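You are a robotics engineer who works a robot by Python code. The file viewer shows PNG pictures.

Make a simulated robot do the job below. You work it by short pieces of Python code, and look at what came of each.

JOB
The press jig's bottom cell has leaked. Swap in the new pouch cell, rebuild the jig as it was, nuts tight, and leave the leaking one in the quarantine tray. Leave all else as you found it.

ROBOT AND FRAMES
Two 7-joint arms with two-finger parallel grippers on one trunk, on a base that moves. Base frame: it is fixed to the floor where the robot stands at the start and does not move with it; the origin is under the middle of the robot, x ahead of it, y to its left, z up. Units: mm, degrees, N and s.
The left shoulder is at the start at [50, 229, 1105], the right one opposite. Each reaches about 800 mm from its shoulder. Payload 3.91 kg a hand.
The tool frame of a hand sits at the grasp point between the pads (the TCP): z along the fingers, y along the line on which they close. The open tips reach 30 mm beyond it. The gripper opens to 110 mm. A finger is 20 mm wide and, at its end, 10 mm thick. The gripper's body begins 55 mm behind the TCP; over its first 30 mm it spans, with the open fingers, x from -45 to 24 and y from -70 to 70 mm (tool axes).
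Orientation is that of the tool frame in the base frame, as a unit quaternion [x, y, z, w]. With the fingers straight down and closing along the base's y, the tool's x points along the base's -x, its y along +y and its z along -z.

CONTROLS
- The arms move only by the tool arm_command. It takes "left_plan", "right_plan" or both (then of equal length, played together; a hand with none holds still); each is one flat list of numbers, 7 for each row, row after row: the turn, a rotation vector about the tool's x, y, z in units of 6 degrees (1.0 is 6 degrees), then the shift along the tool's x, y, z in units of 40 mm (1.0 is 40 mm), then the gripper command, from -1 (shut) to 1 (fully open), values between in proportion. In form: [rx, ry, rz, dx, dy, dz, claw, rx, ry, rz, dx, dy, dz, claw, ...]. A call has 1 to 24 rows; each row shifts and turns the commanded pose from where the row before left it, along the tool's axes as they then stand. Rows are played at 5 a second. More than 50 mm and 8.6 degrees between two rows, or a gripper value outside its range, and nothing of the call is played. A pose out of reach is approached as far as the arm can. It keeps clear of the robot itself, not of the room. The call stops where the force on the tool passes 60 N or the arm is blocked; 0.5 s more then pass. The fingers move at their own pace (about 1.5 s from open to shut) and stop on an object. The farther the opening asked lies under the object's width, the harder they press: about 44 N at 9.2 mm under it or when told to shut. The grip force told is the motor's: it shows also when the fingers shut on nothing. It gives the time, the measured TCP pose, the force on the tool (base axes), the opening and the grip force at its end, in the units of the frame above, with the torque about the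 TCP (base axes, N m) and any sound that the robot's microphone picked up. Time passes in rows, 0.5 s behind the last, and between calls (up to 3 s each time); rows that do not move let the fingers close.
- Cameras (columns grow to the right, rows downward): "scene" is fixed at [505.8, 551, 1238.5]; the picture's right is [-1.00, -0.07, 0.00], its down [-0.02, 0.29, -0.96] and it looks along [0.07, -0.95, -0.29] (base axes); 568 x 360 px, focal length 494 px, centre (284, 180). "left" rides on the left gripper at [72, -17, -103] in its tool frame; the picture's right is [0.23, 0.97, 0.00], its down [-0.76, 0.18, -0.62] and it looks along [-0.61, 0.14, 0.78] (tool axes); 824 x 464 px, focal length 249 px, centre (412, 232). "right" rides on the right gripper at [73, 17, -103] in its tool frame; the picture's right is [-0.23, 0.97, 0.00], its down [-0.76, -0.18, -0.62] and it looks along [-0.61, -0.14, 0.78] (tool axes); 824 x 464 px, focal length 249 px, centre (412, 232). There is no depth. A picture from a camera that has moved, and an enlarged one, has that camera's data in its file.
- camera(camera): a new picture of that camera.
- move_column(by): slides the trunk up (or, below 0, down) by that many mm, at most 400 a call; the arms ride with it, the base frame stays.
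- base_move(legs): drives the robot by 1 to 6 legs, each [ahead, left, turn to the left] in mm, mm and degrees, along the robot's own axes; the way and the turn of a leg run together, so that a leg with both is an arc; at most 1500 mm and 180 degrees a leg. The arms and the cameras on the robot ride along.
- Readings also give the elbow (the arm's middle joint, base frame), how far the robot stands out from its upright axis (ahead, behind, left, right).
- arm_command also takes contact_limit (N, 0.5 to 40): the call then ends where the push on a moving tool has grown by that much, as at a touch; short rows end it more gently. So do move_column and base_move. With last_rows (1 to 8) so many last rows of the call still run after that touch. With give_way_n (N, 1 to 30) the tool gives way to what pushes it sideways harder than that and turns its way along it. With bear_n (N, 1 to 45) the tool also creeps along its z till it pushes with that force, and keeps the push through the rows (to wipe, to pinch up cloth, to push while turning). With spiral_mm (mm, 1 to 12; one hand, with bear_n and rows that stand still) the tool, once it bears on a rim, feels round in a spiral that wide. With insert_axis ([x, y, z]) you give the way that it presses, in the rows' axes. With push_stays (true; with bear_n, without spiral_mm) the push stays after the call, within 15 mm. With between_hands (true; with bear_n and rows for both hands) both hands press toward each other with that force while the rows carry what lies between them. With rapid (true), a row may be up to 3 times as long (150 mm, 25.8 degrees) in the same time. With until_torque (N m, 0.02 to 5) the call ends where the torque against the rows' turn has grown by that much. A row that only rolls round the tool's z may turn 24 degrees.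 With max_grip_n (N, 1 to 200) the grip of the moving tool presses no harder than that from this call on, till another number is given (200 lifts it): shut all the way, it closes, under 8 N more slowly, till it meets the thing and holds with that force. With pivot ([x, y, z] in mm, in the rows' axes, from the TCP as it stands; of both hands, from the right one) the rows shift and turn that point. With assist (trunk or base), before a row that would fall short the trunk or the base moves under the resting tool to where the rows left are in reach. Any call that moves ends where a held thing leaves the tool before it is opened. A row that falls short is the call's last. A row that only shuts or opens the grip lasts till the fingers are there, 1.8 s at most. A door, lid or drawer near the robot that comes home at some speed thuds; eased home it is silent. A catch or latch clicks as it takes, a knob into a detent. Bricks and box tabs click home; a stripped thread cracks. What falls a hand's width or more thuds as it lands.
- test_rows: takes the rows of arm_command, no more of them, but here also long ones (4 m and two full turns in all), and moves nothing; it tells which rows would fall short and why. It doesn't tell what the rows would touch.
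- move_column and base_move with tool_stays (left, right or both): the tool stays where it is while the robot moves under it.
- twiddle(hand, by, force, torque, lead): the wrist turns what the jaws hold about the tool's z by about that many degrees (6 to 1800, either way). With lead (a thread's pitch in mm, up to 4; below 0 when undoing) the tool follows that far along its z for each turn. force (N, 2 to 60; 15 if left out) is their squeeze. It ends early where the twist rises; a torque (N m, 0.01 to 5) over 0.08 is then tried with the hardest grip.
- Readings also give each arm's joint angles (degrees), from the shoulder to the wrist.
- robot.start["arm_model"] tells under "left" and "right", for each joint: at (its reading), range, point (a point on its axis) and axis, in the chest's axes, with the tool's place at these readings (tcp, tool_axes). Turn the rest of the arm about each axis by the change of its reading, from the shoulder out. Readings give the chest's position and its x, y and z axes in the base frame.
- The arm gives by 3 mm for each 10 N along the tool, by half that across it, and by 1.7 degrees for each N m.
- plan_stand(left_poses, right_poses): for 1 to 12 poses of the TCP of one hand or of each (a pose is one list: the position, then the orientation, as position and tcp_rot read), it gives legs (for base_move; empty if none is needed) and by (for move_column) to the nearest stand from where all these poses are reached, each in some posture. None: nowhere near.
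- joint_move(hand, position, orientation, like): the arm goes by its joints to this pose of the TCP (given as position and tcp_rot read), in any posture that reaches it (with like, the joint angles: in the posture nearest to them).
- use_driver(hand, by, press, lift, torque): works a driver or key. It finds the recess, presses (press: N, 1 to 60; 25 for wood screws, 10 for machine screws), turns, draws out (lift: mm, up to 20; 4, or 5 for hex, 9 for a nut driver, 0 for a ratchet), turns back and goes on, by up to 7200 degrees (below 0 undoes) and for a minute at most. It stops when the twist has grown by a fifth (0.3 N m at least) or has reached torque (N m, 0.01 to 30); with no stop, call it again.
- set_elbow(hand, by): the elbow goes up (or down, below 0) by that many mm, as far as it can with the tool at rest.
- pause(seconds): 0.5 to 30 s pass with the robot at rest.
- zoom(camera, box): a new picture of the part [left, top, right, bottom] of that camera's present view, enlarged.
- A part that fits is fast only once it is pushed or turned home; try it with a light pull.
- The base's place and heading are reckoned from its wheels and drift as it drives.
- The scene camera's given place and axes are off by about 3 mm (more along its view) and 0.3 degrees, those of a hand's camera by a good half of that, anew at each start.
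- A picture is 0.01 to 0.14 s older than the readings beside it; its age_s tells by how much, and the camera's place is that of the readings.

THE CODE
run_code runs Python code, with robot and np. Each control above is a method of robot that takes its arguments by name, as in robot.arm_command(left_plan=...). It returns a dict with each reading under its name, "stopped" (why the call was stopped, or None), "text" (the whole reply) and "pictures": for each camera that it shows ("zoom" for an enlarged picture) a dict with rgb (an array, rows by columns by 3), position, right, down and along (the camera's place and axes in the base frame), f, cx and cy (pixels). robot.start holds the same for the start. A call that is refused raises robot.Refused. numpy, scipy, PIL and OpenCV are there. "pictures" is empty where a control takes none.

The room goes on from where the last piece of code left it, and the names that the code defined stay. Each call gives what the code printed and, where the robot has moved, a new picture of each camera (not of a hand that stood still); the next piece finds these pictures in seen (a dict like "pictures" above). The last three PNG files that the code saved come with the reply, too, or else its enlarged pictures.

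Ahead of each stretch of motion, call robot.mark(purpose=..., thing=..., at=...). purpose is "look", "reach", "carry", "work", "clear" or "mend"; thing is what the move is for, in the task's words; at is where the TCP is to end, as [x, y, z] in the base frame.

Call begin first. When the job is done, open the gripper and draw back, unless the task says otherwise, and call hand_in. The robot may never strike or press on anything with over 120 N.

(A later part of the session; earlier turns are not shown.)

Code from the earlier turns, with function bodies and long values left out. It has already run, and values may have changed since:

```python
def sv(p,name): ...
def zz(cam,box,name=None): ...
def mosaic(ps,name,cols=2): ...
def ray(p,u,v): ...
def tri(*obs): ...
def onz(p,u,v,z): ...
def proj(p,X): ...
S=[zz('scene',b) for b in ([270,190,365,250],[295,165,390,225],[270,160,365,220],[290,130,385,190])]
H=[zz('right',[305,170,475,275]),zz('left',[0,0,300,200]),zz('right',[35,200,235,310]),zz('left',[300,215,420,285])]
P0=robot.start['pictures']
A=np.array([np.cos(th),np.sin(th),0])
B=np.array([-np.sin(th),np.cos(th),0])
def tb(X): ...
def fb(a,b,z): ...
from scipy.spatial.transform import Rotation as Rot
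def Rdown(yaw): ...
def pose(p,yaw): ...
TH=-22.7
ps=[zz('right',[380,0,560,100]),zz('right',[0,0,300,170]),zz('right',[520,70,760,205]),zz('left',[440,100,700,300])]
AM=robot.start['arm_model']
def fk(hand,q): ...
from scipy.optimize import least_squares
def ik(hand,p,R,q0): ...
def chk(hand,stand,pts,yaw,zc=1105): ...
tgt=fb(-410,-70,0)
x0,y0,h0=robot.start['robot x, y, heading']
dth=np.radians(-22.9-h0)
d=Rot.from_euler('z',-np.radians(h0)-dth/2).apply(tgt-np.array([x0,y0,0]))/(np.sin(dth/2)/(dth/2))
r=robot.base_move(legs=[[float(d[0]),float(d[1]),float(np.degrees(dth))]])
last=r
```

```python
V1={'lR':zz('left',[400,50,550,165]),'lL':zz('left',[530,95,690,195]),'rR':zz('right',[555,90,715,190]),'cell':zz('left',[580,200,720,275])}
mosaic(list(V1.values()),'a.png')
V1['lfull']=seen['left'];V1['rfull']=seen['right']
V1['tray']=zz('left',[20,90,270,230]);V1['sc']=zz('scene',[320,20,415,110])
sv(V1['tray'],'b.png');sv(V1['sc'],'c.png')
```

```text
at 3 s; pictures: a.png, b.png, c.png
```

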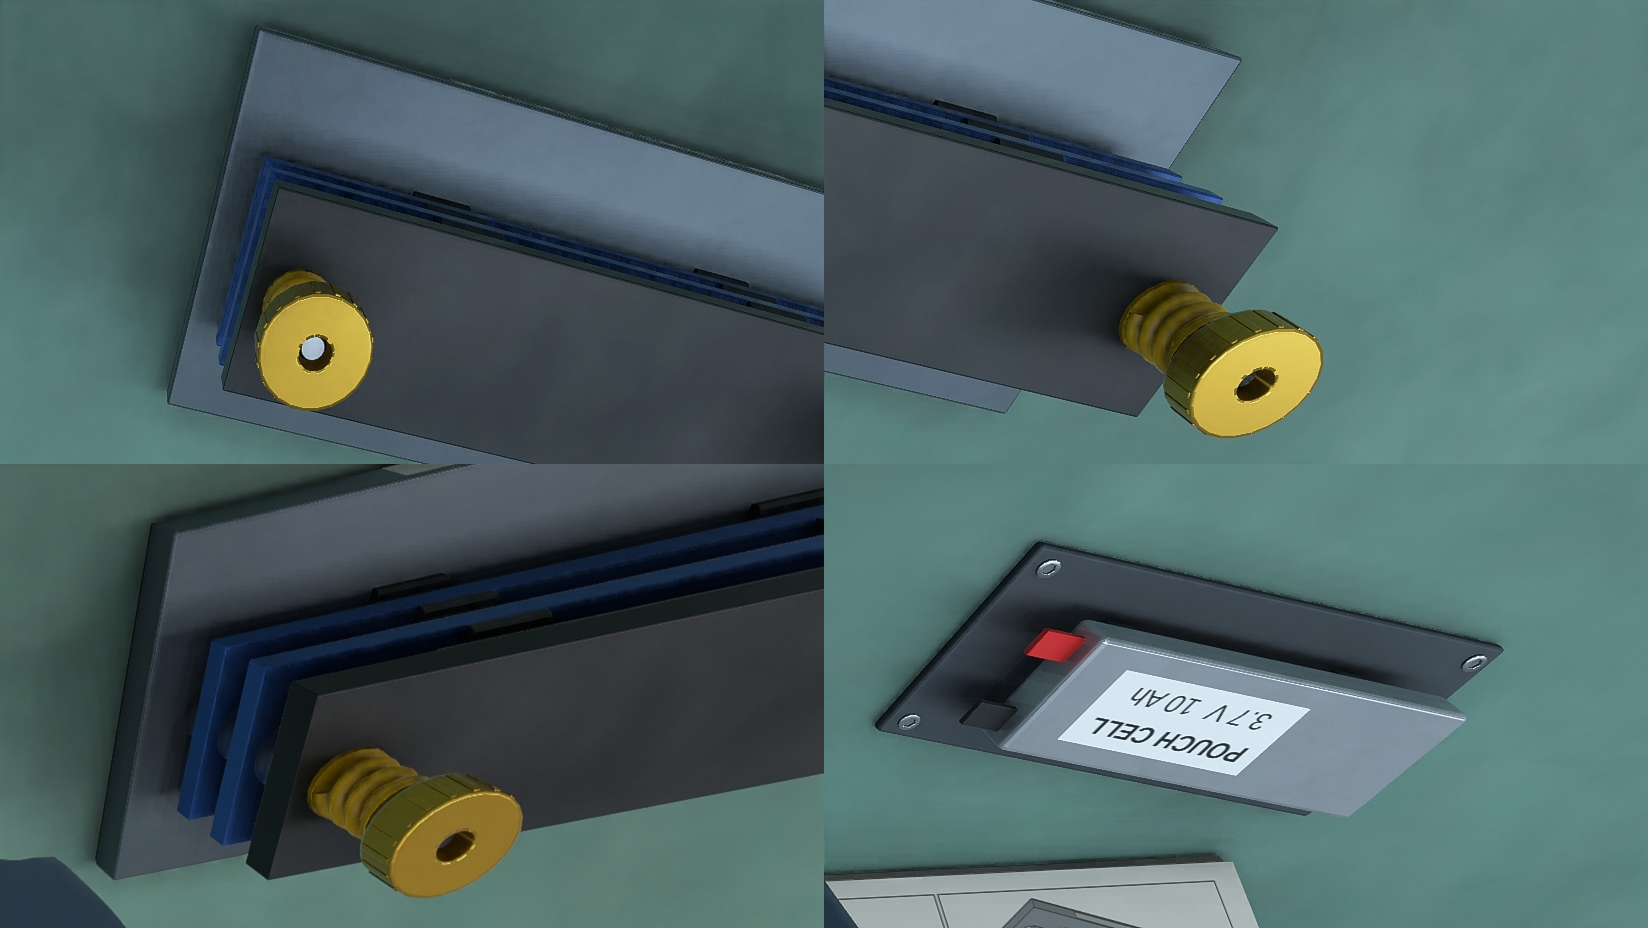

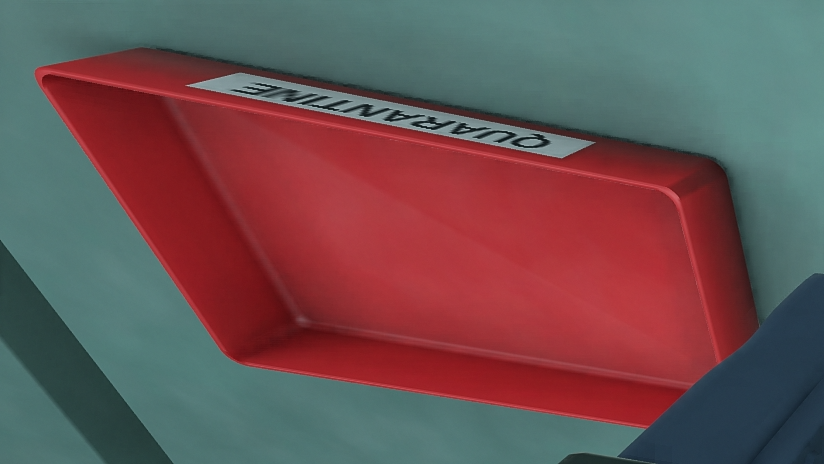

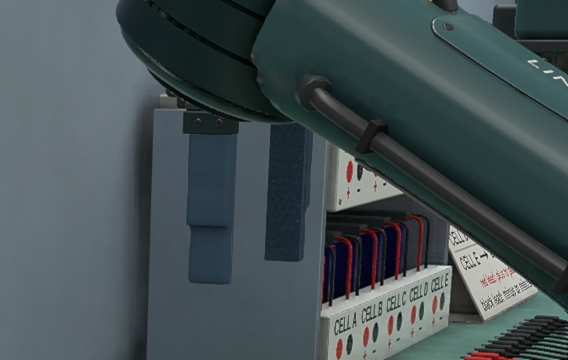

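```python
lR,lL,rR,vc=V1['lR'],V1['lL'],V1['rR'],V1['cell']
print('nutR',tri((lR,316,352),(rR,455,845-464)), tri((lR,316,352),(S[3],916-568,503-360)))
print('nutL',tri((lL,1256-824,384),(S[1],87,77)), tri((lL,1256-824,384),(H[1],473,412)))
print('top nr',tri((lR,279,189),(rR,317,689-464)))
print('top fr',tri((lR,224,390),(rR,270,880-464)))
print('base nr',tri((lR,261,31),(rR,175,534-464)))
print('base fr',tri((lR,170,403),(rR,116,879-464)))
for zt in (938,):
    T=[onz(lR,279,189,zt),onz(lR,224,390,zt),onz(lL,1277-824,228,zt),onz(lL,1137-824,416,zt)]
    print([tb(t) for t in T], 'yaw', np.degrees(np.arctan2(*(T[2]-T[0])[:2])),np.degrees(np.arctan2(*(T[3]-T[1])[:2])))
for zt in (873,):
    T=[onz(lR,261,31,zt),onz(lR,170,403,zt),onz(lL,1241-824,59,zt),onz(lL,1006-824,412,zt)]
    print([tb(t) for t in T], 'yaw', np.degrees(np.arctan2(*(T[2]-T[0])[:2])),np.degrees(np.arctan2(*(T[3]-T[1])[:2])))
for zt in (980,982,984):
    a,b=onz(lR,316,352,zt),onz(lL,1256-824,384,zt);print(zt,tb(a),tb(b),np.linalg.norm(a-b))
print('nut dia',np.linalg.norm(onz(lR,260,352,982)-onz(lR,372,352,982)),'hole',np.linalg.norm(onz(lR,299,352,982)-onz(lR,333,352,982)))
print('cell',[tb(onz(vc,u-824,v-464,885)) for u,v in ((1103,638),(1466,716),(1350,816),(1003,749))])
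print('tray',[tb(onz(V1['tray'],u,v,900)) for u,v in ((35,70),(682,190),(232,364))])
```

```text
nutR (array([ 446.8, -484.4,  975.8]), [0.4, 0.4]) (array([ 443.3, -484.5,  981.2]), [1.4, 1.4])
nutL (array([ 522.2, -298.9,  982.4]), [1.9, 1.9]) (array([ 522.9, -300.3,  984.7]), [0.0, 0.0])
top nr (array([ 414.4, -486.2,  929.1]), [0.4, 0.4])
top fr (array([ 468.5, -509.8,  932. ]), [0.2, 0.2])
base nr (array([ 381.8, -483.3,  864.5]), [0.5, 0.5])
base fr (array([ 494.2, -531. ,  865.1]), [0.1, 0.1])
[array([ -27. , -115.3,  938. ]), array([  30.9, -115.6,  938. ]), array([-25.3, 117.6, 938. ]), array([ 32.8, 117.5, 938. ])] yaw 23.108137170528497 23.166314841356268
[array([ -57.9, -124.2,  873. ]), array([  62., -125.,  873.]), array([-56.6, 127.8, 873. ]), array([ 64. , 127.5, 873. ])] yaw 23.00457064216111 23.15390499820895
980 [   1.7 -100.4  980. ] [  3.7 104.2 980. ] 204.53618261813722
982 [   1.1 -100.8  982. ] [  3.3 102.2 982. ] 203.0525547733887
984 [ 6.000e-01 -1.013e+02  9.840e+02] [  2.7 100.2 984. ] 201.52940232134858
nut dia 29.624989451474903 hole 8.944271909999163
cell [array([112.7, 292.7, 885. ]), array([114. , 433.8, 885. ]), array([160.8, 435.6, 885. ]), array([160.5, 295.1, 885. ])]
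tray [array([ 113.2, -627.7,  900. ]), array([ 107.9, -389.3,  900. ]), array([ 251.4, -627.6,  900. ])]
at 3 s; pictures: none, as the robot has not moved
```

```python
from scipy.spatial.transform import Slerp
ST={}
def upd(r):
    global last
    last=r
    for h in ('left','right'):
        if h+'_position' in r:
            ST[h]=(np.array(r[h+'_position'],float),Rot.from_quat(r[h+'_tcp_rot']))
    return r
upd(last)
GR={'left':110.,'right':110.}
def yaw_of(R):
    y=R.apply([0,1,0]);return np.degrees(np.arctan2(-y[0],y[1]))
def show(r,h='left'):
    p,R=ST[h];z=R.apply([0,0,1]);F=np.array(r[h+'_force']);T=np.array(r[h+'_ft_torque'])
    print(f"t={r['clock']} {h} abz={tb(p)} yaw={yaw_of(R):.2f} tilt(a,b)=({np.degrees(z@A):.2f},{np.degrees(z@B):.2f}) F(a,b,z)=({F@A:.1f},{F@B:.1f},{F[2]:.1f}) T=({T@A:.2f},{T@B:.2f},{T[2]:.2f}) w={r[h+'_gripper_width']} g={r[h+'_grip_force']} q={r[h+'_joint angles']} chest z={r['chest position'][2]} stop={r['stopped']}")
    ex=[l for l in r['text'].split('\n') if not l.startswith(('left_','right_','clock','trunk','robot x','stands','chest'))]
    if ex: print('   ',ex)
def blend(pts,rad):
    pts=[np.array(p,float) for p in pts];out=[pts[0]]
    for i in range(1,len(pts)-1):
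        u=pts[i-1]-pts[i];v=pts[i+1]-pts[i];lu,lv=np.linalg.norm(u),np.linalg.norm(v)
        rr=rad[i-1] if hasattr(rad,'__len__') else rad
        if lu<1e-6 or lv<1e-6 or rr<=0: out.append(pts[i]);continue
        ru=min(rr,lu*(1 if i==1 else .5));rv=min(rr,lv*(1 if i==len(pts)-2 else .5))
        a=pts[i]+u/lu*ru;b=pts[i]+v/lv*rv
        for t in np.linspace(0,1,12): out.append((1-t)**2*a+2*t*(1-t)*pts[i]+t*t*b)
    out.append(pts[-1]);return np.array(out)
def mkrows(hand,pts,R1=None,w=None,step=38,rad=30,n=None,wspan=(0,1),rspan=(0,1),ease=.7,start=None):
    p0,R0=start or ST[hand]
    if R1 is None:R1=R0
    P=blend([p0]+list(pts),rad);s=np.r_[0,np.cumsum(np.linalg.norm(np.diff(P,axis=0),axis=1))];L=s[-1]
    rv=(R0.inv()*R1).as_rotvec();ang=np.degrees(np.linalg.norm(rv))
    pk=1+ease*.5
    if n is None: n=max(1,int(np.ceil(L*pk/step)),int(np.ceil(ang*1.15/(rspan[1]-rspan[0])/8.3)))
    t=np.arange(1,n+1)/n;u=(1-ease)*t+ease*(3*t*t-2*t**3)
    w0=GR[hand];w1=w0 if w is None else w
    rows=[];pp,Rp=p0,R0;poses=[]
    for k in range(n):
        p=np.array([np.interp(u[k]*L,s,P[:,j]) for j in range(3)]) if L>1e-9 else p0
        tr=np.clip((t[k]-rspan[0])/(rspan[1]-rspan[0]),0,1);ur=.7*tr+.3*(3*tr*tr-2*tr**3)
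        R=R0*Rot.from_rotvec(rv*ur)
        tw=np.clip((t[k]-wspan[0])/(wspan[1]-wspan[0]),0,1)
        rows+=list(np.degrees((Rp.inv()*R).as_rotvec())/6)+list(Rp.inv().apply(p-pp)/40)+[(w0+(w1-w0)*tw)/55-1]
        pp,Rp=p,R;poses.append(p)
    return [float(v) for v in rows],w1,poses
def go(hand,pts,R1=None,w=None,hold=0,kw={},quiet=False,**o):
    rows,w1,_=mkrows(hand,pts,R1,w,**o)
    rows+=[0,0,0,0,0,0,w1/55-1]*hold
    assert len(rows)<=24*7,len(rows)/7
    r=upd(robot.arm_command(**{hand+'_plan':rows},**kw));GR[hand]=w1
    if not quiet: show(r,hand)
    return r
def mark(p,t,at): robot.mark(purpose=p,thing=t,at=[float(round(v,1)) for v in at])
YAW=-23.1+90
RL=Rdown(YAW)
rows,_,_=mkrows('left',[fb(1,-100,1045)],RL,50)
print(len(rows)/7, robot.test_rows(left_plan=rows)['text'])
mark('reach','right nut',fb(1,-100,998))
r=go('left',[fb(1,-100,1045)],RL,50)
```

```text
13.0 every row is in reach
t=6.2 left abz=[-3.0000e-01 -9.9900e+01  1.0455e+03] yaw=67.00 tilt(a,b)=(-0.10,0.06) F(a,b,z)=(-0.4,-0.4,-0.3) T=(0.01,0.04,0.00) w=50.2 g=0.1 q=[118.6, 8.3, -100.6, 88.3, -61.6, 85.5, -13.7] chest z=1105.9 stop=None
    ["left joints allow a turn about the tool's z of: [160.0, -220.0]"]
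at 6 s; pictures: scene, left
```

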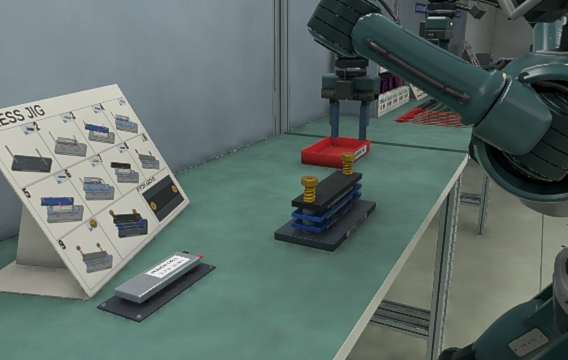

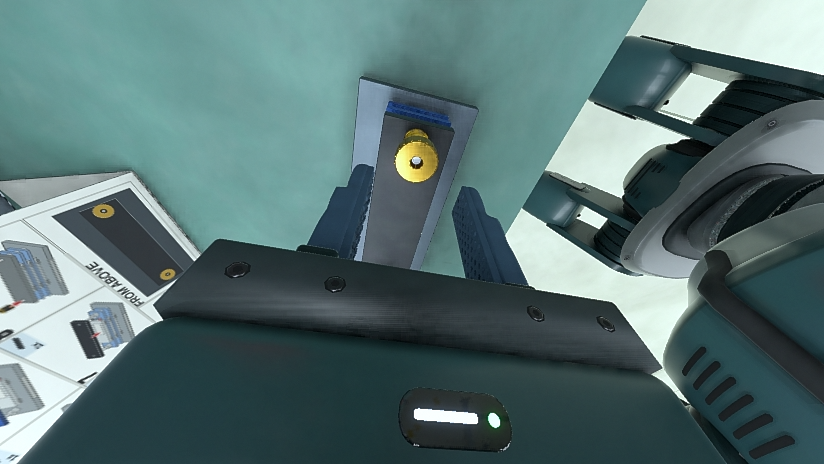

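```python
np.set_printoptions(suppress=True,precision=2,linewidth=150)
V2={'n':zz('left',[345,68,485,190]),'f':zz('left',[320,140,510,247]),'sc':zz('scene',[300,115,395,190]),'pose':ST['left']}
sv(V2['n'],'a.png');sv(V2['f'],'b.png');sv(V2['sc'],'c.png')
print({k:v for k,v in V2['n'].items() if k!='rgb'},ST['left'][0])
```

```text
{'position': array([ 431.7, -557.7, 1148.7]), 'right': array([-0.99,  0.17, -0.  ]), 'down': array([0.13, 0.77, 0.62]), 'along': array([ 0.11,  0.61, -0.78]), 'f': 947.3, 'cx': 400.6, 'cy': 623.7, 'age_s': 0.12} [ 443.4 -483.3 1045.5]
at 6 s; pictures: a.png, b.png, c.png
```

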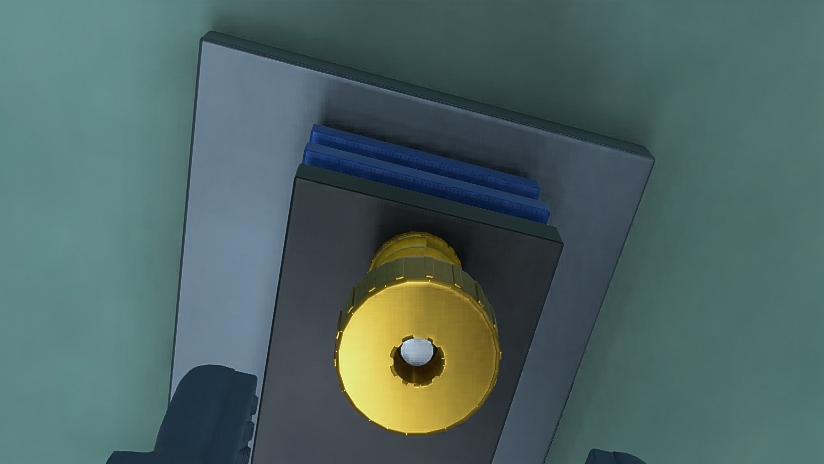

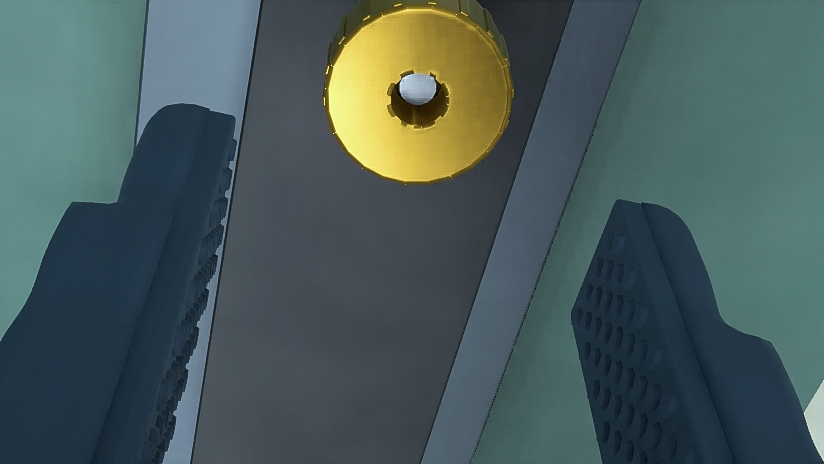

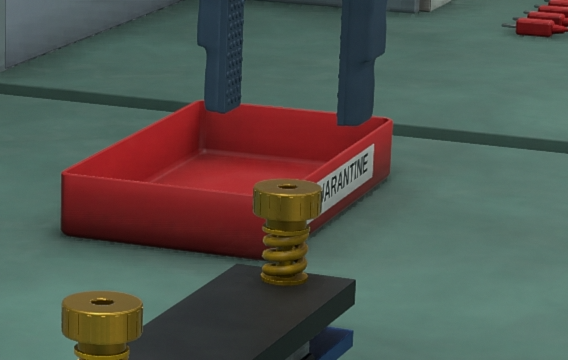

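```python
p,R=V2['pose']
for t in ([10,-25.1,30],[10,25.1,30],[-10,25.1,30],[-10,-25.1,30]):
    X=p+R.apply(t);print(t,proj(V2['f'],X),proj(V2['sc'],X))
for n,o in dict(nut=((lR,316,352),(V2['n'],417,360)),tip=((lR,313,348),(V2['n'],417,351)),tnr=((lR,279,189),(V2['n'],563,243)),tfr=((lR,224,390),(V2['n'],295,177)),bnr=((lR,261,31),(V2['n'],654,160)),bfr=((lR,170,403),(V2['n'],202,41))).items():
    X,e=tri(*o);print(n,tb(X),e,proj(V2['sc'],X))
print('cam in tool',R.inv().apply(V2['n']['position']-p))
```

```text
[10, -25.1, 30] [239.84 121.22] [242.29 100.76]
[10, 25.1, 30] [602.74 200.12] [349.34 111.44]
[-10, 25.1, 30] [556.64 317.48] [334.43 120.16]
[-10, -25.1, 30] [220.29 250.2 ] [225.96 109.13]
nut [  -0.2 -102.9  982.9] [2.0, 2.0] [286.56 180.6 ]
tip [  -0.1 -103.4  979.9] [2.0, 2.0] [286.47 186.86]
tnr [ -28.6 -118.4  944. ] [2.3, 2.3] [354.64 263.75]
tfr [  28.5 -118.2  942.3] [2.2, 2.2] [235.73 252.12]
bnr [ -58.8 -127.5  882.6] [2.4, 2.4] [418.24 396.3 ]
bfr [  58.1 -127.9  881.4] [2.3, 2.3] [180.77 362.28]
cam in tool [  72.94  -18.13 -103.31]
at 6 s; pictures: none, as the robot has not moved
```

```python
def camR(c): 
    M=np.array([c['right'],c['down'],c['along']]).T;return Rot.from_matrix(M)
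def cmp(r,c,h):
    p=np.array(r[h+'_position']);R=Rot.from_quat(r[h+'_tcp_rot'])
    t,Rf,_=fk(h,r[h+'_joint angles']);Rc=np.array(r['chest axes']).T
    pf=np.array(r['chest position'])+Rc@t;Rf=Rot.from_matrix(Rc@Rf)
    print(h,'cam in tool(read)',R.inv().apply(c['position']-p),'(fk)',Rf.inv().apply(c['position']-pf),'read-fk',p-pf,'rot',np.degrees((R.inv()*camR(c)).as_rotvec()),np.degrees((Rf.inv()*camR(c)).as_rotvec()))
cmp(robot.start,P0['left'],'left');cmp(last,V2['n'],'left')
cmp(robot.start,P0['right'],'right');cmp(last,V1['rfull'],'right')
r2=robot.camera(camera='left');print(r2.keys());print(r2['pictures']['left']['position'],V2['n']['position'])
print(last['text'])
print(V1['lfull']['position'],Rot.from_quat([0.2,0.98,0,-0.001]).inv().apply(V1['lfull']['position']-np.array([423.7,-523.3,1147.3])))
```

```text
left cam in tool(read) [  71.54  -18.46 -104.  ] (fk) [  70.11  -18.13 -103.14] read-fk [ 1.51  0.5  -0.77] rot [-32.56 -25.77  73.79] [-32.65 -25.76  73.71]
left cam in tool(read) [  72.94  -18.13 -103.31] (fk) [  72.28  -17.8  -102.21] read-fk [-0.4   0.84 -1.07] rot [-32.41 -25.87  73.65] [-32.58 -25.71  73.74]
right cam in tool(read) [  71.93   15.86 -102.6 ] (fk) [  73.05   15.65 -102.47] read-fk [-1.34 -0.27 -0.28] rot [-27.44 -34.45  98.66] [-27.31 -34.4   98.67]
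right cam in tool(read) [  72.98   14.71 -103.  ] (fk) [  73.23   15.74 -102.71] read-fk [-0.    0.99 -0.37] rot [-27.4  -34.5   98.62] [-27.32 -34.48  98.73]
dict_keys(['stopped', 'text', 'taken', 'pictures'])
[ 431.7 -557.7 1148.7] [ 431.7 -557.7 1148.7]
clock: 6.2
left_position: [443.4, -483.3, 1045.5]
left_tcp_rot: [-0.552, 0.834, 0.001, 0.0]
left_force: [-0.5, -0.2, -0.3]
left_ft_torque: [0.02, 0.03, 0.0]
left_gripper_width: 50.2
left_grip_force: 0.1
left_joint angles: [118.6, 8.3, -100.6, 88.3, -61.6, 85.5, -13.7]
left_elbow: [475.8, -184.9, 1249.2]
right_position: [229.2, -679.7, 1161.1]
right_tcp_rot: [0.202, 0.979, 0.0, 0.0]
right_force: [0.5, 0.1, 0.6]
right_ft_torque: [-0.01, -0.04, -0.03]
right_gripper_width: 110.1
right_grip_force: 0.0
right_joint angles: [-1.4, 121.7, 37.0, 117.3, -45.1, 101.3, -136.7]
right_elbow: [-48.6, -766.1, 1276.9]
left joints allow a turn about the tool's z of: [160.0, -220.0]
trunk travel left (down, up): [-325.0, 178.0]
robot x, y, heading: [75.5, -296.9, -22.9]
stands out: [469.0, 295.0, 313.0, 560.0]
chest position: [76.9, -292.4, 1105.9]
chest axes: [[0.9198, -0.3925, 0.0001], [0.3925, 0.9198, 0.0], [0.0, 0.0001, 1.0]]
[ 352.1 -511.1 1252.3] [  70.86  -16.87 -104.85]
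at 6 s; pictures: none, as the robot has not moved
```

```python
CT={'left':[np.array([71.8,-17.5,-103.3]),Rot.from_rotvec(np.radians([-32.55,-25.78,73.72]))],
    'right':[np.array([72.8,16.2,-102.8]),Rot.from_rotvec(np.radians([-27.37,-34.46,98.67]))]}
def toolcam(p,h='left'):
    c,Rc=CT[h];M=Rc.as_matrix()
    return dict(position=c,right=M[:,0],down=M[:,1],along=M[:,2],f=p['f'],cx=p['cx'],cy=p['cy'])
tc=toolcam(V2['f'])
print('tips',onz(tc,236,115,30),onz(tc,617,199,30),onz(tc,571,315,30))
print('nut',onz(toolcam(V2['n']),417,360,63.1),onz(toolcam(V2['n']),417,360,62.1))
```

```text
tips [  9.6 -24.7  30. ] [ 9.4 28.  30. ] [-10.3  28.   30. ]
nut [ 3.7  1.6 63.1] [ 4.1  1.5 62.1]
at 6 s; pictures: none, as the robot has not moved
```

```python
def rel(h,d): p,R=ST[h];return p+R.apply(d)
tg=rel('left',[4.0,0,47.5])
mark('reach','right nut',tg)
r=go('left',[rel('left',[4,0,20]),tg],None,42,step=25,rad=10)
r=go('left',[ST['left'][0]],None,0,n=1,hold=2,kw=dict(max_grip_n=15))
V3={'f':zz('left',[320,130,510,250]),'sc':zz('scene',[300,125,395,185]),'pose':ST['left']}
sv(V3['f'],'a.png');sv(V3['sc'],'b.png')
```

```text
t=7.3 left abz=[   0.2 -104.3  998.9] yaw=67.00 tilt(a,b)=(0.03,0.25) F(a,b,z)=(0.4,0.1,0.0) T=(-0.00,-0.02,-0.02) w=42.1 g=0.1 q=[115.4, 7.4, -104.6, 90.6, -64.6, 79.8, -12.1] chest z=1105.9 stop=None
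    ["left joints allow a turn about the tool's z of: [160.0, -220.0]"]
t=8.8 left abz=[   0.6 -104.1  997.2] yaw=67.00 tilt(a,b)=(-0.22,0.29) F(a,b,z)=(-2.0,-0.4,-0.2) T=(-0.01,-0.00,0.01) w=29.4 g=12.3 q=[115.3, 7.4, -104.6, 90.7, -64.6, 79.8, -12.1] chest z=1105.9 stop=None
    ["left joints allow a turn about the tool's z of: [160.0, -220.0]"]
at 9 s; pictures: scene, left, a.png, b.png
```

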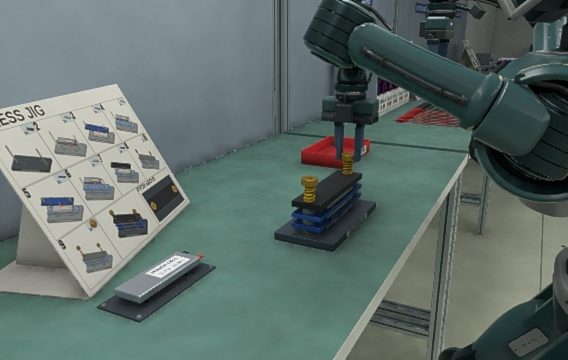

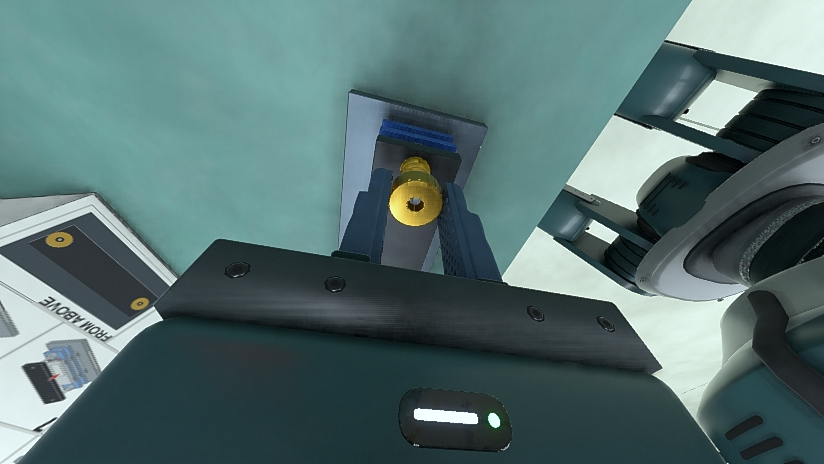

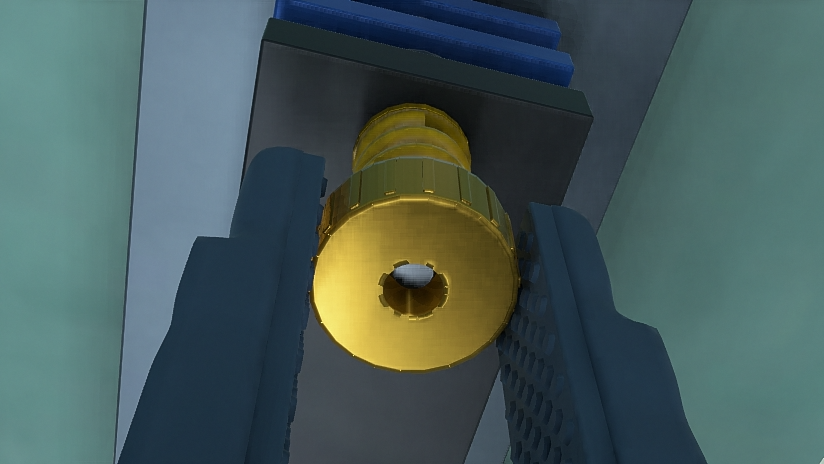

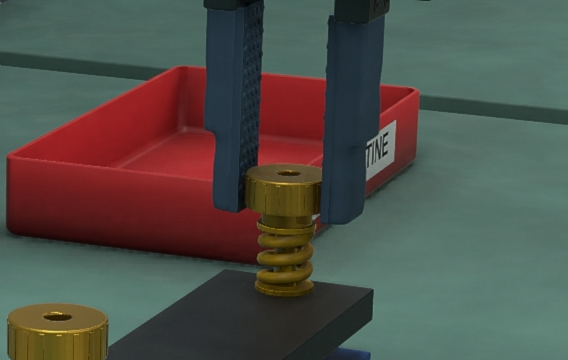

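```python
tc=toolcam(V3['f'])
for z in (15,16,17):
    print(z,onz(tc,414,290,z),onz(tc,313,283,z),onz(tc,518,283,z))
print('tips',onz(tc,326,157,30),onz(tc,529,202,30))
tc2=toolcam(V2['n'])
for z in (63,64): print(z,onz(tc2,417,360,z),onz(tc2,335,356,z),onz(tc2,500,356,z))
# axis of the stack as seen: spring base ring and nut collar
print('spring foot', onz(tc,413,104,58), onz(tc,414,157,28))
```

```text
15 [-0.8  1.6 15. ] [ -3.  -12.9  15. ] [ 3.8 15.9 15. ]
16 [-1.4  1.7 16. ] [ -3.6 -12.8  16. ] [ 3.2 16.1 16. ]
17 [-2.   1.9 17. ] [ -4.2 -12.8  17. ] [ 2.6 16.4 17. ]
tips [  9.5 -14.2  30. ] [ 9.4 17.3 30. ]
63 [ 3.7  1.6 63. ] [  1.  -13.2  63. ] [ 7.9 16.2 63. ]
64 [ 3.3  1.7 64. ] [  0.6 -13.2  64. ] [ 7.5 16.4 64. ]
spring foot [ 9.5 -0.6 58. ] [13.4 -1.7 28. ]
at 9 s; pictures: none, as the robot has not moved
```

```python
NUTR0=ST['left'][0].copy()
mark('work','right nut',NUTR0+[0,0,6])
r=go('left',[ST['left'][0]],None,0,n=1,kw=dict(max_grip_n=200))
r=upd(robot.twiddle(hand='left',by=-1800,force=25,torque=1.5,lead=-1.25));show(r)
sv(zz('scene',[300,125,395,185]),'a.png');sv(zz('left',[320,130,510,250]),'b.png')
```

```text
t=9.5 left abz=[   0.6 -104.1  997.2] yaw=67.00 tilt(a,b)=(-0.22,0.29) F(a,b,z)=(-2.3,-0.9,-0.8) T=(0.02,-0.06,0.07) w=28.7 g=42.3 q=[115.3, 7.4, -104.6, 90.7, -64.6, 79.8, -12.1] chest z=1105.9 stop=None
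    ["left joints allow a turn about the tool's z of: [160.0, -220.0]"]
t=72.2 left abz=[   0.7 -104.1 1000.5] yaw=-92.43 tilt(a,b)=(-0.39,-0.33) F(a,b,z)=(0.9,0.0,0.2) T=(0.00,-0.01,-0.01) w=45.0 g=0.1 q=[135.1, -1.9, -128.0, 90.6, -37.1, 62.4, 172.8] chest z=1106.4 stop=None
    ['fingers rolled: -920.0', 'strokes: 6']
at 72 s; pictures: scene, left, a.png, b.png
```

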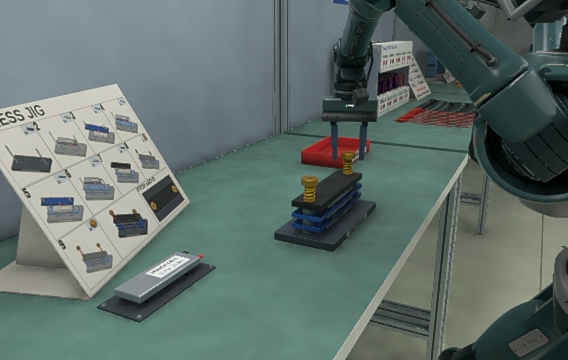

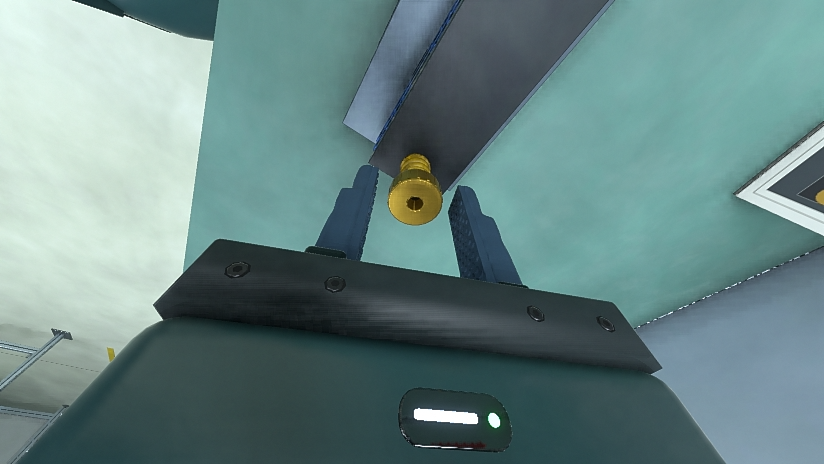

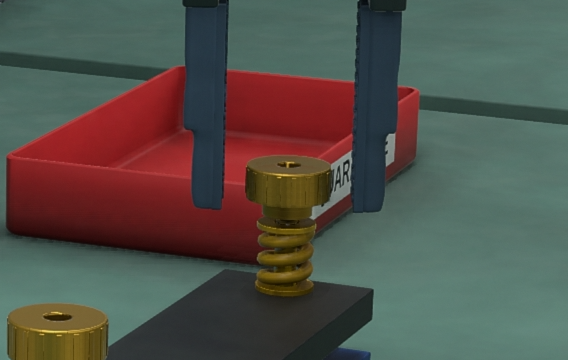

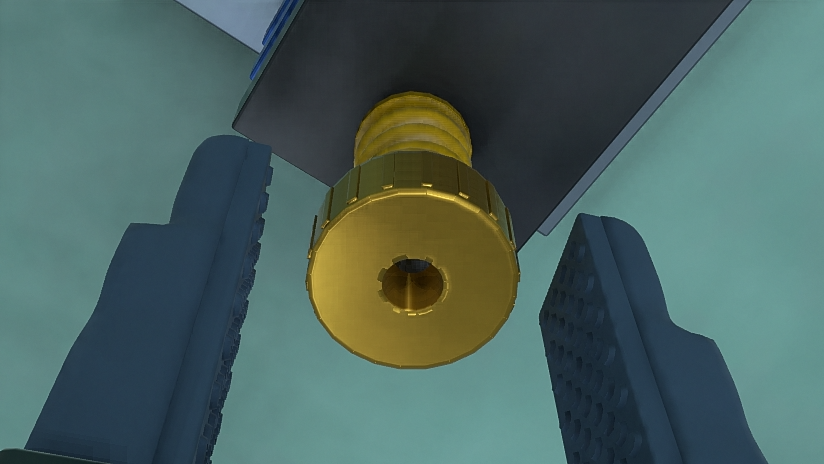

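```python
GR['left']=45.
def rollrows(deg,w,dz=0.,mx=23.5):
    n=max(1,int(np.ceil(abs(deg)/mx+0.9)));wt=np.ones(n)
    if n>2: wt[0]=wt[-1]=.55
    wt/=wt.sum();rows=[]
    for k in wt: rows+=[0,0,float(deg*k/6),0,0,float(dz*k/40),w/55-1]
    return rows
def griprow(w): return [0,0,0,0,0,0,w/55-1]
def cmd(h,rows,quiet=False,**kw):
    r=upd(robot.arm_command(**{h+'_plan':[float(v) for v in rows]},**kw));GR[h]=(rows[-1]+1)*55
    if not quiet: show(r,h)
    return r
mark('work','right nut',ST['left'][0]+[0,0,2])
r=cmd('left',rollrows(345,40)+griprow(24))
try:
    r=cmd('left',rollrows(-325,24,dz=-2.3)+griprow(24)*2)
except robot.Refused as e:
    print('refused',e)
    r=cmd('left',rollrows(-325,24)+[0,0,0,0,0,-2.3/40,24/55-1]+griprow(24)*2)
sv(zz('scene',[300,125,395,185]),'a.png');sv(zz('left',[320,130,510,250]),'b.png')
```

```text
t=76.3 left abz=[   0.7 -104.5 1000.7] yaw=-77.41 tilt(a,b)=(-0.49,-0.46) F(a,b,z)=(-0.1,-0.6,0.4) T=(-0.02,0.04,-0.06) w=28.9 g=22.0 q=[101.7, 9.3, -88.1, 90.5, -77.8, 93.2, -152.5] chest z=1105.9 stop=None
    ["left joints allow a turn about the tool's z of: [20.0, -360.0]"]
t=79.8 left abz=[  -0.6 -104.7 1003.2] yaw=-112.43 tilt(a,b)=(-0.41,-0.41) F(a,b,z)=(-4.5,-1.9,-3.7) T=(-0.14,-0.01,-0.01) w=28.9 g=20.5 q=[131.5, 0.6, -123.5, 90.5, -43.0, 65.4, 156.8] chest z=1106.9 stop=None
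    ["left joints allow a turn about the tool's z of: [340.0, -40.0]"]
at 80 s; pictures: scene, left, a.png, b.png
```

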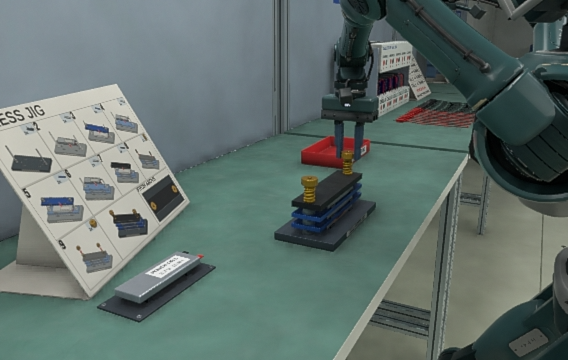

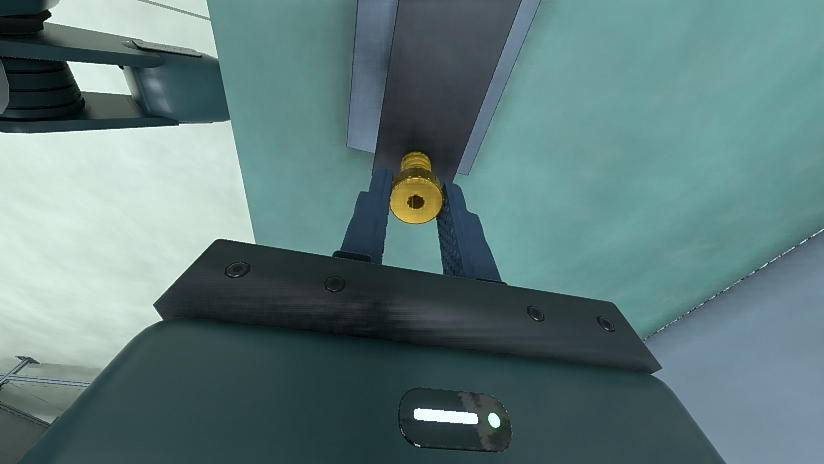

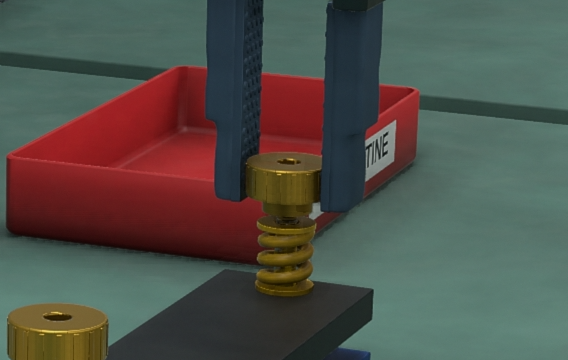

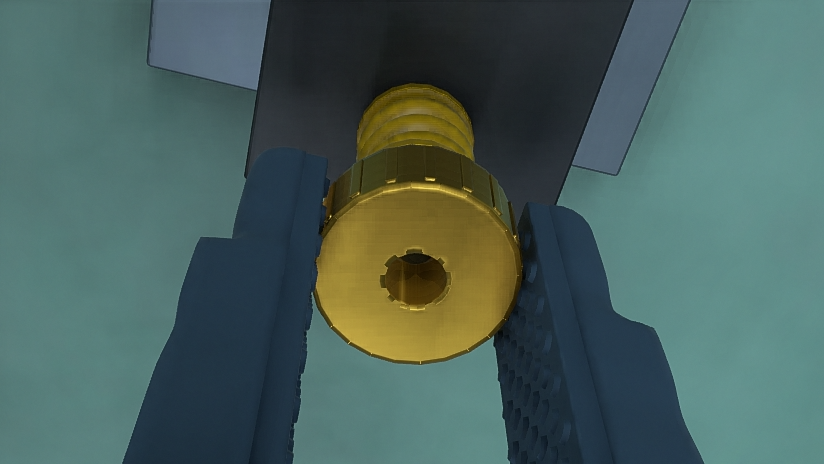

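```python
def rollto(h,deg,w,dp=(0,0,0),level=0.,mx=23.5):
    # roll about tool z by deg, shift dp (base axes), and take out the share 'level' of the tool's lean
    p0,R0=ST[h];z=R0.apply([0,0,1]);corr=np.cross(z,[0,0,-1])*level
    n=max(1,int(np.ceil(abs(deg)/mx+0.9)));wt=np.ones(n)
    if n>2: wt[0]=wt[-1]=.55
    u=np.cumsum(wt)/wt.sum();rows=[];Rp=R0;up=0
    for k in u:
        R=Rot.from_rotvec(corr*k)*R0*Rot.from_euler('z',deg*k,degrees=True)
        rows+=list(np.degrees((Rp.inv()*R).as_rotvec())/6)+list(Rp.inv().apply(np.array(dp)*(k-up))/40)+[w/55-1]
        Rp,up=R,k
    return [float(v) for v in rows]
undone=1245
for i in range(3):
    zt=997.8+undone/360*1.25
    dz=np.clip(zt-ST['left'][0][2],-1.5,0)
    try: r=cmd('left',rollto('left',325,40,(0,0,dz),level=.7 if i==0 else 0)+griprow(24))
    except robot.Refused as e:
        print('refused',e);r=cmd('left',rollrows(325,40,-dz)+griprow(24))
    r=cmd('left',rollrows(-325,24,dz=-2.4)+griprow(24)*2);undone+=325
    if r['left_force'][2]>-2.0 or r['stopped']: break
print(undone)
sv(zz('scene',[300,125,395,185]),'a.png');sv(zz('left',[320,130,510,250]),'b.png')
```

```text
t=84.1 left abz=[   0.7 -104.8 1001. ] yaw=-77.34 tilt(a,b)=(-0.28,-0.16) F(a,b,z)=(0.2,-0.4,1.0) T=(-0.02,-0.01,-0.03) w=28.8 g=23.3 q=[101.9, 9.1, -88.3, 90.5, -78.0, 93.2, -152.3] chest z=1106.1 stop=None
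    ["left joints allow a turn about the tool's z of: [20.0, -360.0]"]
t=87.6 left abz=[   0.2 -105.1 1005.8] yaw=-112.17 tilt(a,b)=(0.00,0.00) F(a,b,z)=(-2.5,-0.2,-0.7) T=(-0.03,0.09,0.00) w=28.7 g=23.0 q=[130.6, 1.2, -121.9, 90.3, -45.1, 66.9, 158.3] chest z=1106.1 stop=None
    ["left joints allow a turn about the tool's z of: [340.0, -40.0]"]
1570
at 88 s; pictures: scene, a.png, b.png
```

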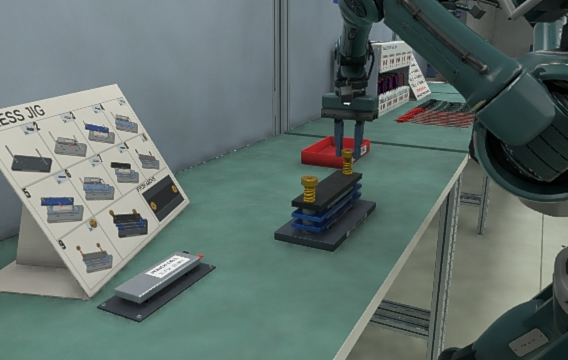

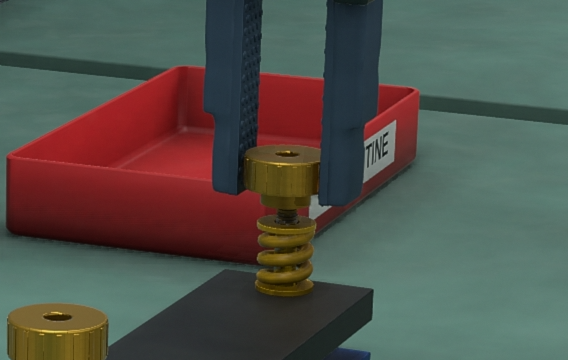

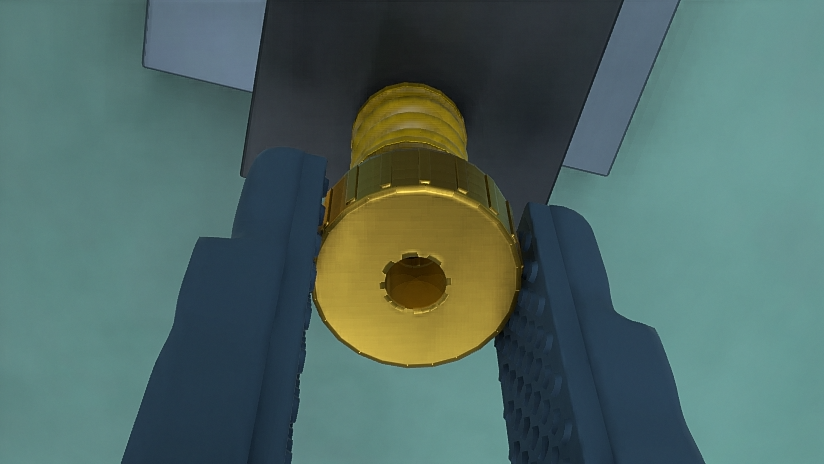

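```python
def mk(hand,pts,dyaw=0.,w=None,level=1.,step=38,rad=30,n=None,wspan=(0,1),rspan=(0,1),ease=.7,rate=8.3,start=None):
    p0,R0=start or ST[hand]
    corr=np.cross(R0.apply([0,0,1]),[0,0,-1])*level
    P=blend([p0]+list(pts),rad);s=np.r_[0,np.cumsum(np.linalg.norm(np.diff(P,axis=0),axis=1))];L=s[-1]
    if n is None: n=max(1,int(np.ceil(L*(1+ease*.5)/step)),int(np.ceil(abs(dyaw)*1.15/(rspan[1]-rspan[0])/rate)))
    t=np.arange(1,n+1)/n;u=(1-ease)*t+ease*(3*t*t-2*t**3)
    w0=GR[hand];w1=w0 if w is None else w
    rows=[];pp,Rp=p0,R0
    for k in range(n):
        p=np.array([np.interp(u[k]*L,s,P[:,j]) for j in range(3)]) if L>1e-9 else p0
        tr=np.clip((t[k]-rspan[0])/(rspan[1]-rspan[0]),0,1);ur=.7*tr+.3*(3*tr*tr-2*tr**3)
        R=Rot.from_euler('z',dyaw*ur,degrees=True)*Rot.from_rotvec(corr*ur)*R0
        tw=np.clip((t[k]-wspan[0])/(wspan[1]-wspan[0]),0,1)
        rows+=list(np.degrees((Rp.inv()*R).as_rotvec())/6)+list(Rp.inv().apply(p-pp)/40)+[(w0+(w1-w0)*tw)/55-1]
        pp,Rp=p,R
    return [float(v) for v in rows]
def dy(h,target,near=0):
    d=target-yaw_of(ST[h][1]);return d+360*np.round((near-d)/360)
def down(h,mm,per=2.,lim=3.,**kw):
    n=int(np.ceil(mm/per));return cmd(h,[0,0,0,0,0,per/40,GR[h]/55-1]*n,contact_limit=lim,**kw)
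GRABR=ST['left']
p=ST['left'][0]
PK={'nutR':fb(100,-100,894)}
mark('carry','right nut',PK['nutR'])
pts=[p+[0,0,42],fb(100,-100,1035),fb(100,-100,903)]
try:
    r=cmd('left',mk('left',pts,dy('left',66.9,-180),rad=[24,50],rspan=(.15,1),rate=20,step=30))
except robot.Refused as e:
    print('refused',e)
    r=cmd('left',mk('left',pts,dy('left',156.9,-90),rad=[24,50],rspan=(.1,1),step=30))
if not r['stopped']: r=down('left',16)
sv(zz('scene',[220,150,362,240]),'a.png');sv(zz('left',[320,130,510,250]),'b.png')
```

```text
refused row 3 steps farther than a row can; nothing moved
t=90.9 left abz=[100.5 -97.7 902.9] yaw=156.68 tilt(a,b)=(0.04,-0.23) F(a,b,z)=(-0.2,0.4,-0.3) T=(0.01,0.00,-0.01) w=28.7 g=23.1 q=[104.3, 0.0, -116.6, 67.1, -65.4, 72.1, 59.7] chest z=1109.1 stop=None
    ["left joints allow a turn about the tool's z of: [230.0, -130.0]"]
t=92.8 left abz=[ 100.7 -100.6  892.3] yaw=156.23 tilt(a,b)=(0.16,-0.20) F(a,b,z)=(0.5,-0.3,0.6) T=(-0.02,0.03,0.02) w=28.7 g=23.1 q=[103.2, -0.3, -117.0, 66.9, -66.1, 71.3, 59.5] chest z=1109.1 stop=stopped in row 7 (left hand): the force on the tool changed by as much as was asked; the commanded pose now lies on the row's line, as far along as the tool got
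    ["left joints allow a turn about the tool's z of: [230.0, -120.0]", "stopped in row 7 (left hand): the force on the tool changed by as much as was asked; the commanded pose now lies on the row's line, as far along as the tool got"]
at 93 s; pictures: scene, left, a.png, b.png
```

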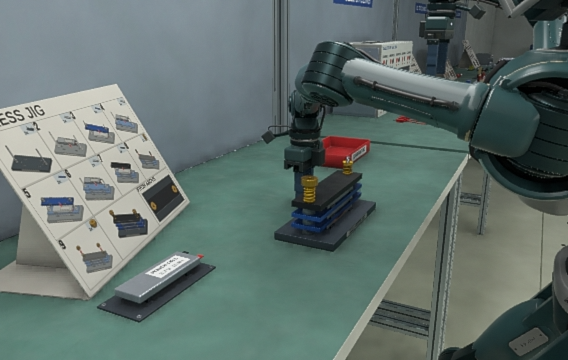

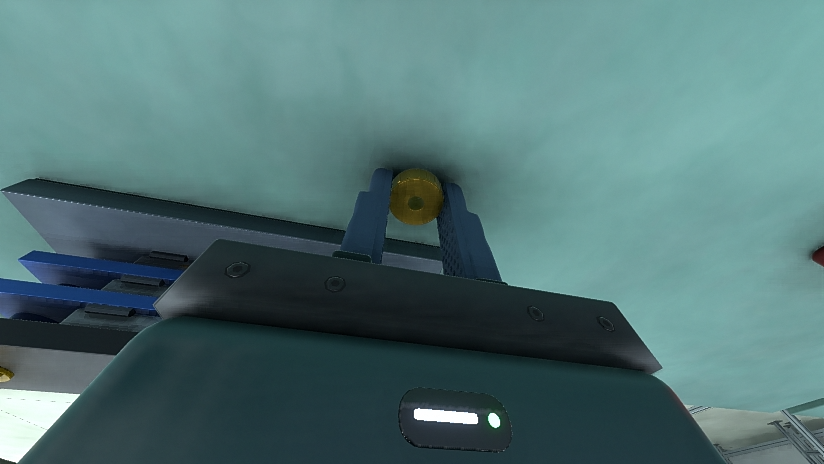

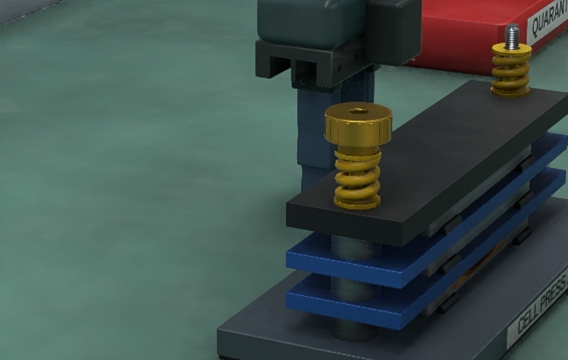

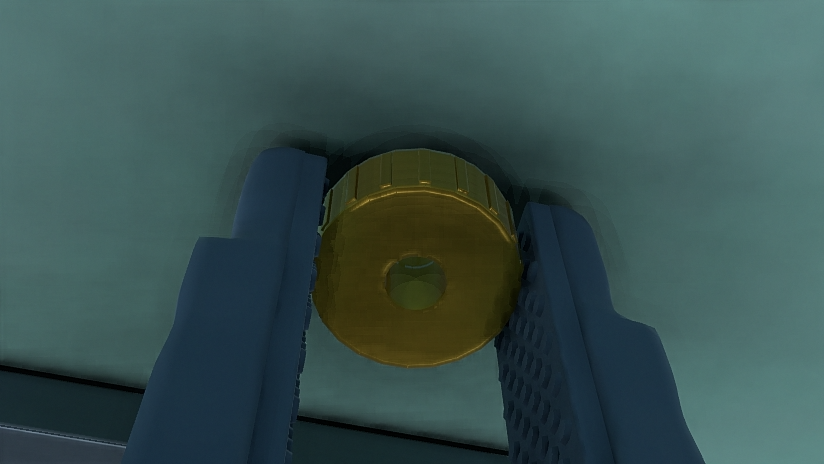

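```python
PK['nutR']=(ST['left'][0].copy(),yaw_of(ST['left'][1]))
p=ST['left'][0]
mark('clear','right nut',p+[0,0,40])
r=cmd('left',griprow(42))
V_nutR=zz('left',[320,130,510,250])
mark('reach','left nut',fb(1.1,95.5,998))
pts=[p+[0,0,135],fb(1.1,95.5,1045),fb(1.1,95.5,1028)]
r=cmd('left',mk('left',pts,dy('left',-77,-233),rad=[70,17],rspan=(.12,1),rate=17,step=32),rapid=True)
V4={'f':zz('left',[320,110,510,240]),'sc':zz('scene',[265,140,360,200]),'pose':ST['left']}
sv(V4['f'],'a.png');sv(V4['sc'],'b.png');sv(V_nutR,'c.png')
```

```text
t=93.4 left abz=[ 100.8 -100.6  892.3] yaw=156.35 tilt(a,b)=(0.16,-0.20) F(a,b,z)=(0.2,-0.3,-0.8) T=(0.00,0.00,0.02) w=42.0 g=0.0 q=[103.2, -0.3, -117.0, 66.9, -66.1, 71.3, 59.5] chest z=1109.1 stop=None
    ["left joints allow a turn about the tool's z of: [230.0, -120.0]"]
t=97.4 left abz=[   0.6   97.1 1028.2] yaw=-77.09 tilt(a,b)=(-0.13,0.39) F(a,b,z)=(-0.2,-0.2,0.1) T=(-0.01,-0.03,-0.01) w=42.0 g=0.0 q=[105.7, 43.8, -88.6, 109.7, -75.2, 98.1, -167.0] chest z=1109.1 stop=None
    ["left joints allow a turn about the tool's z of: [0.0, -360.0]"]
at 97 s; pictures: scene, left, a.png, b.png, c.png
```

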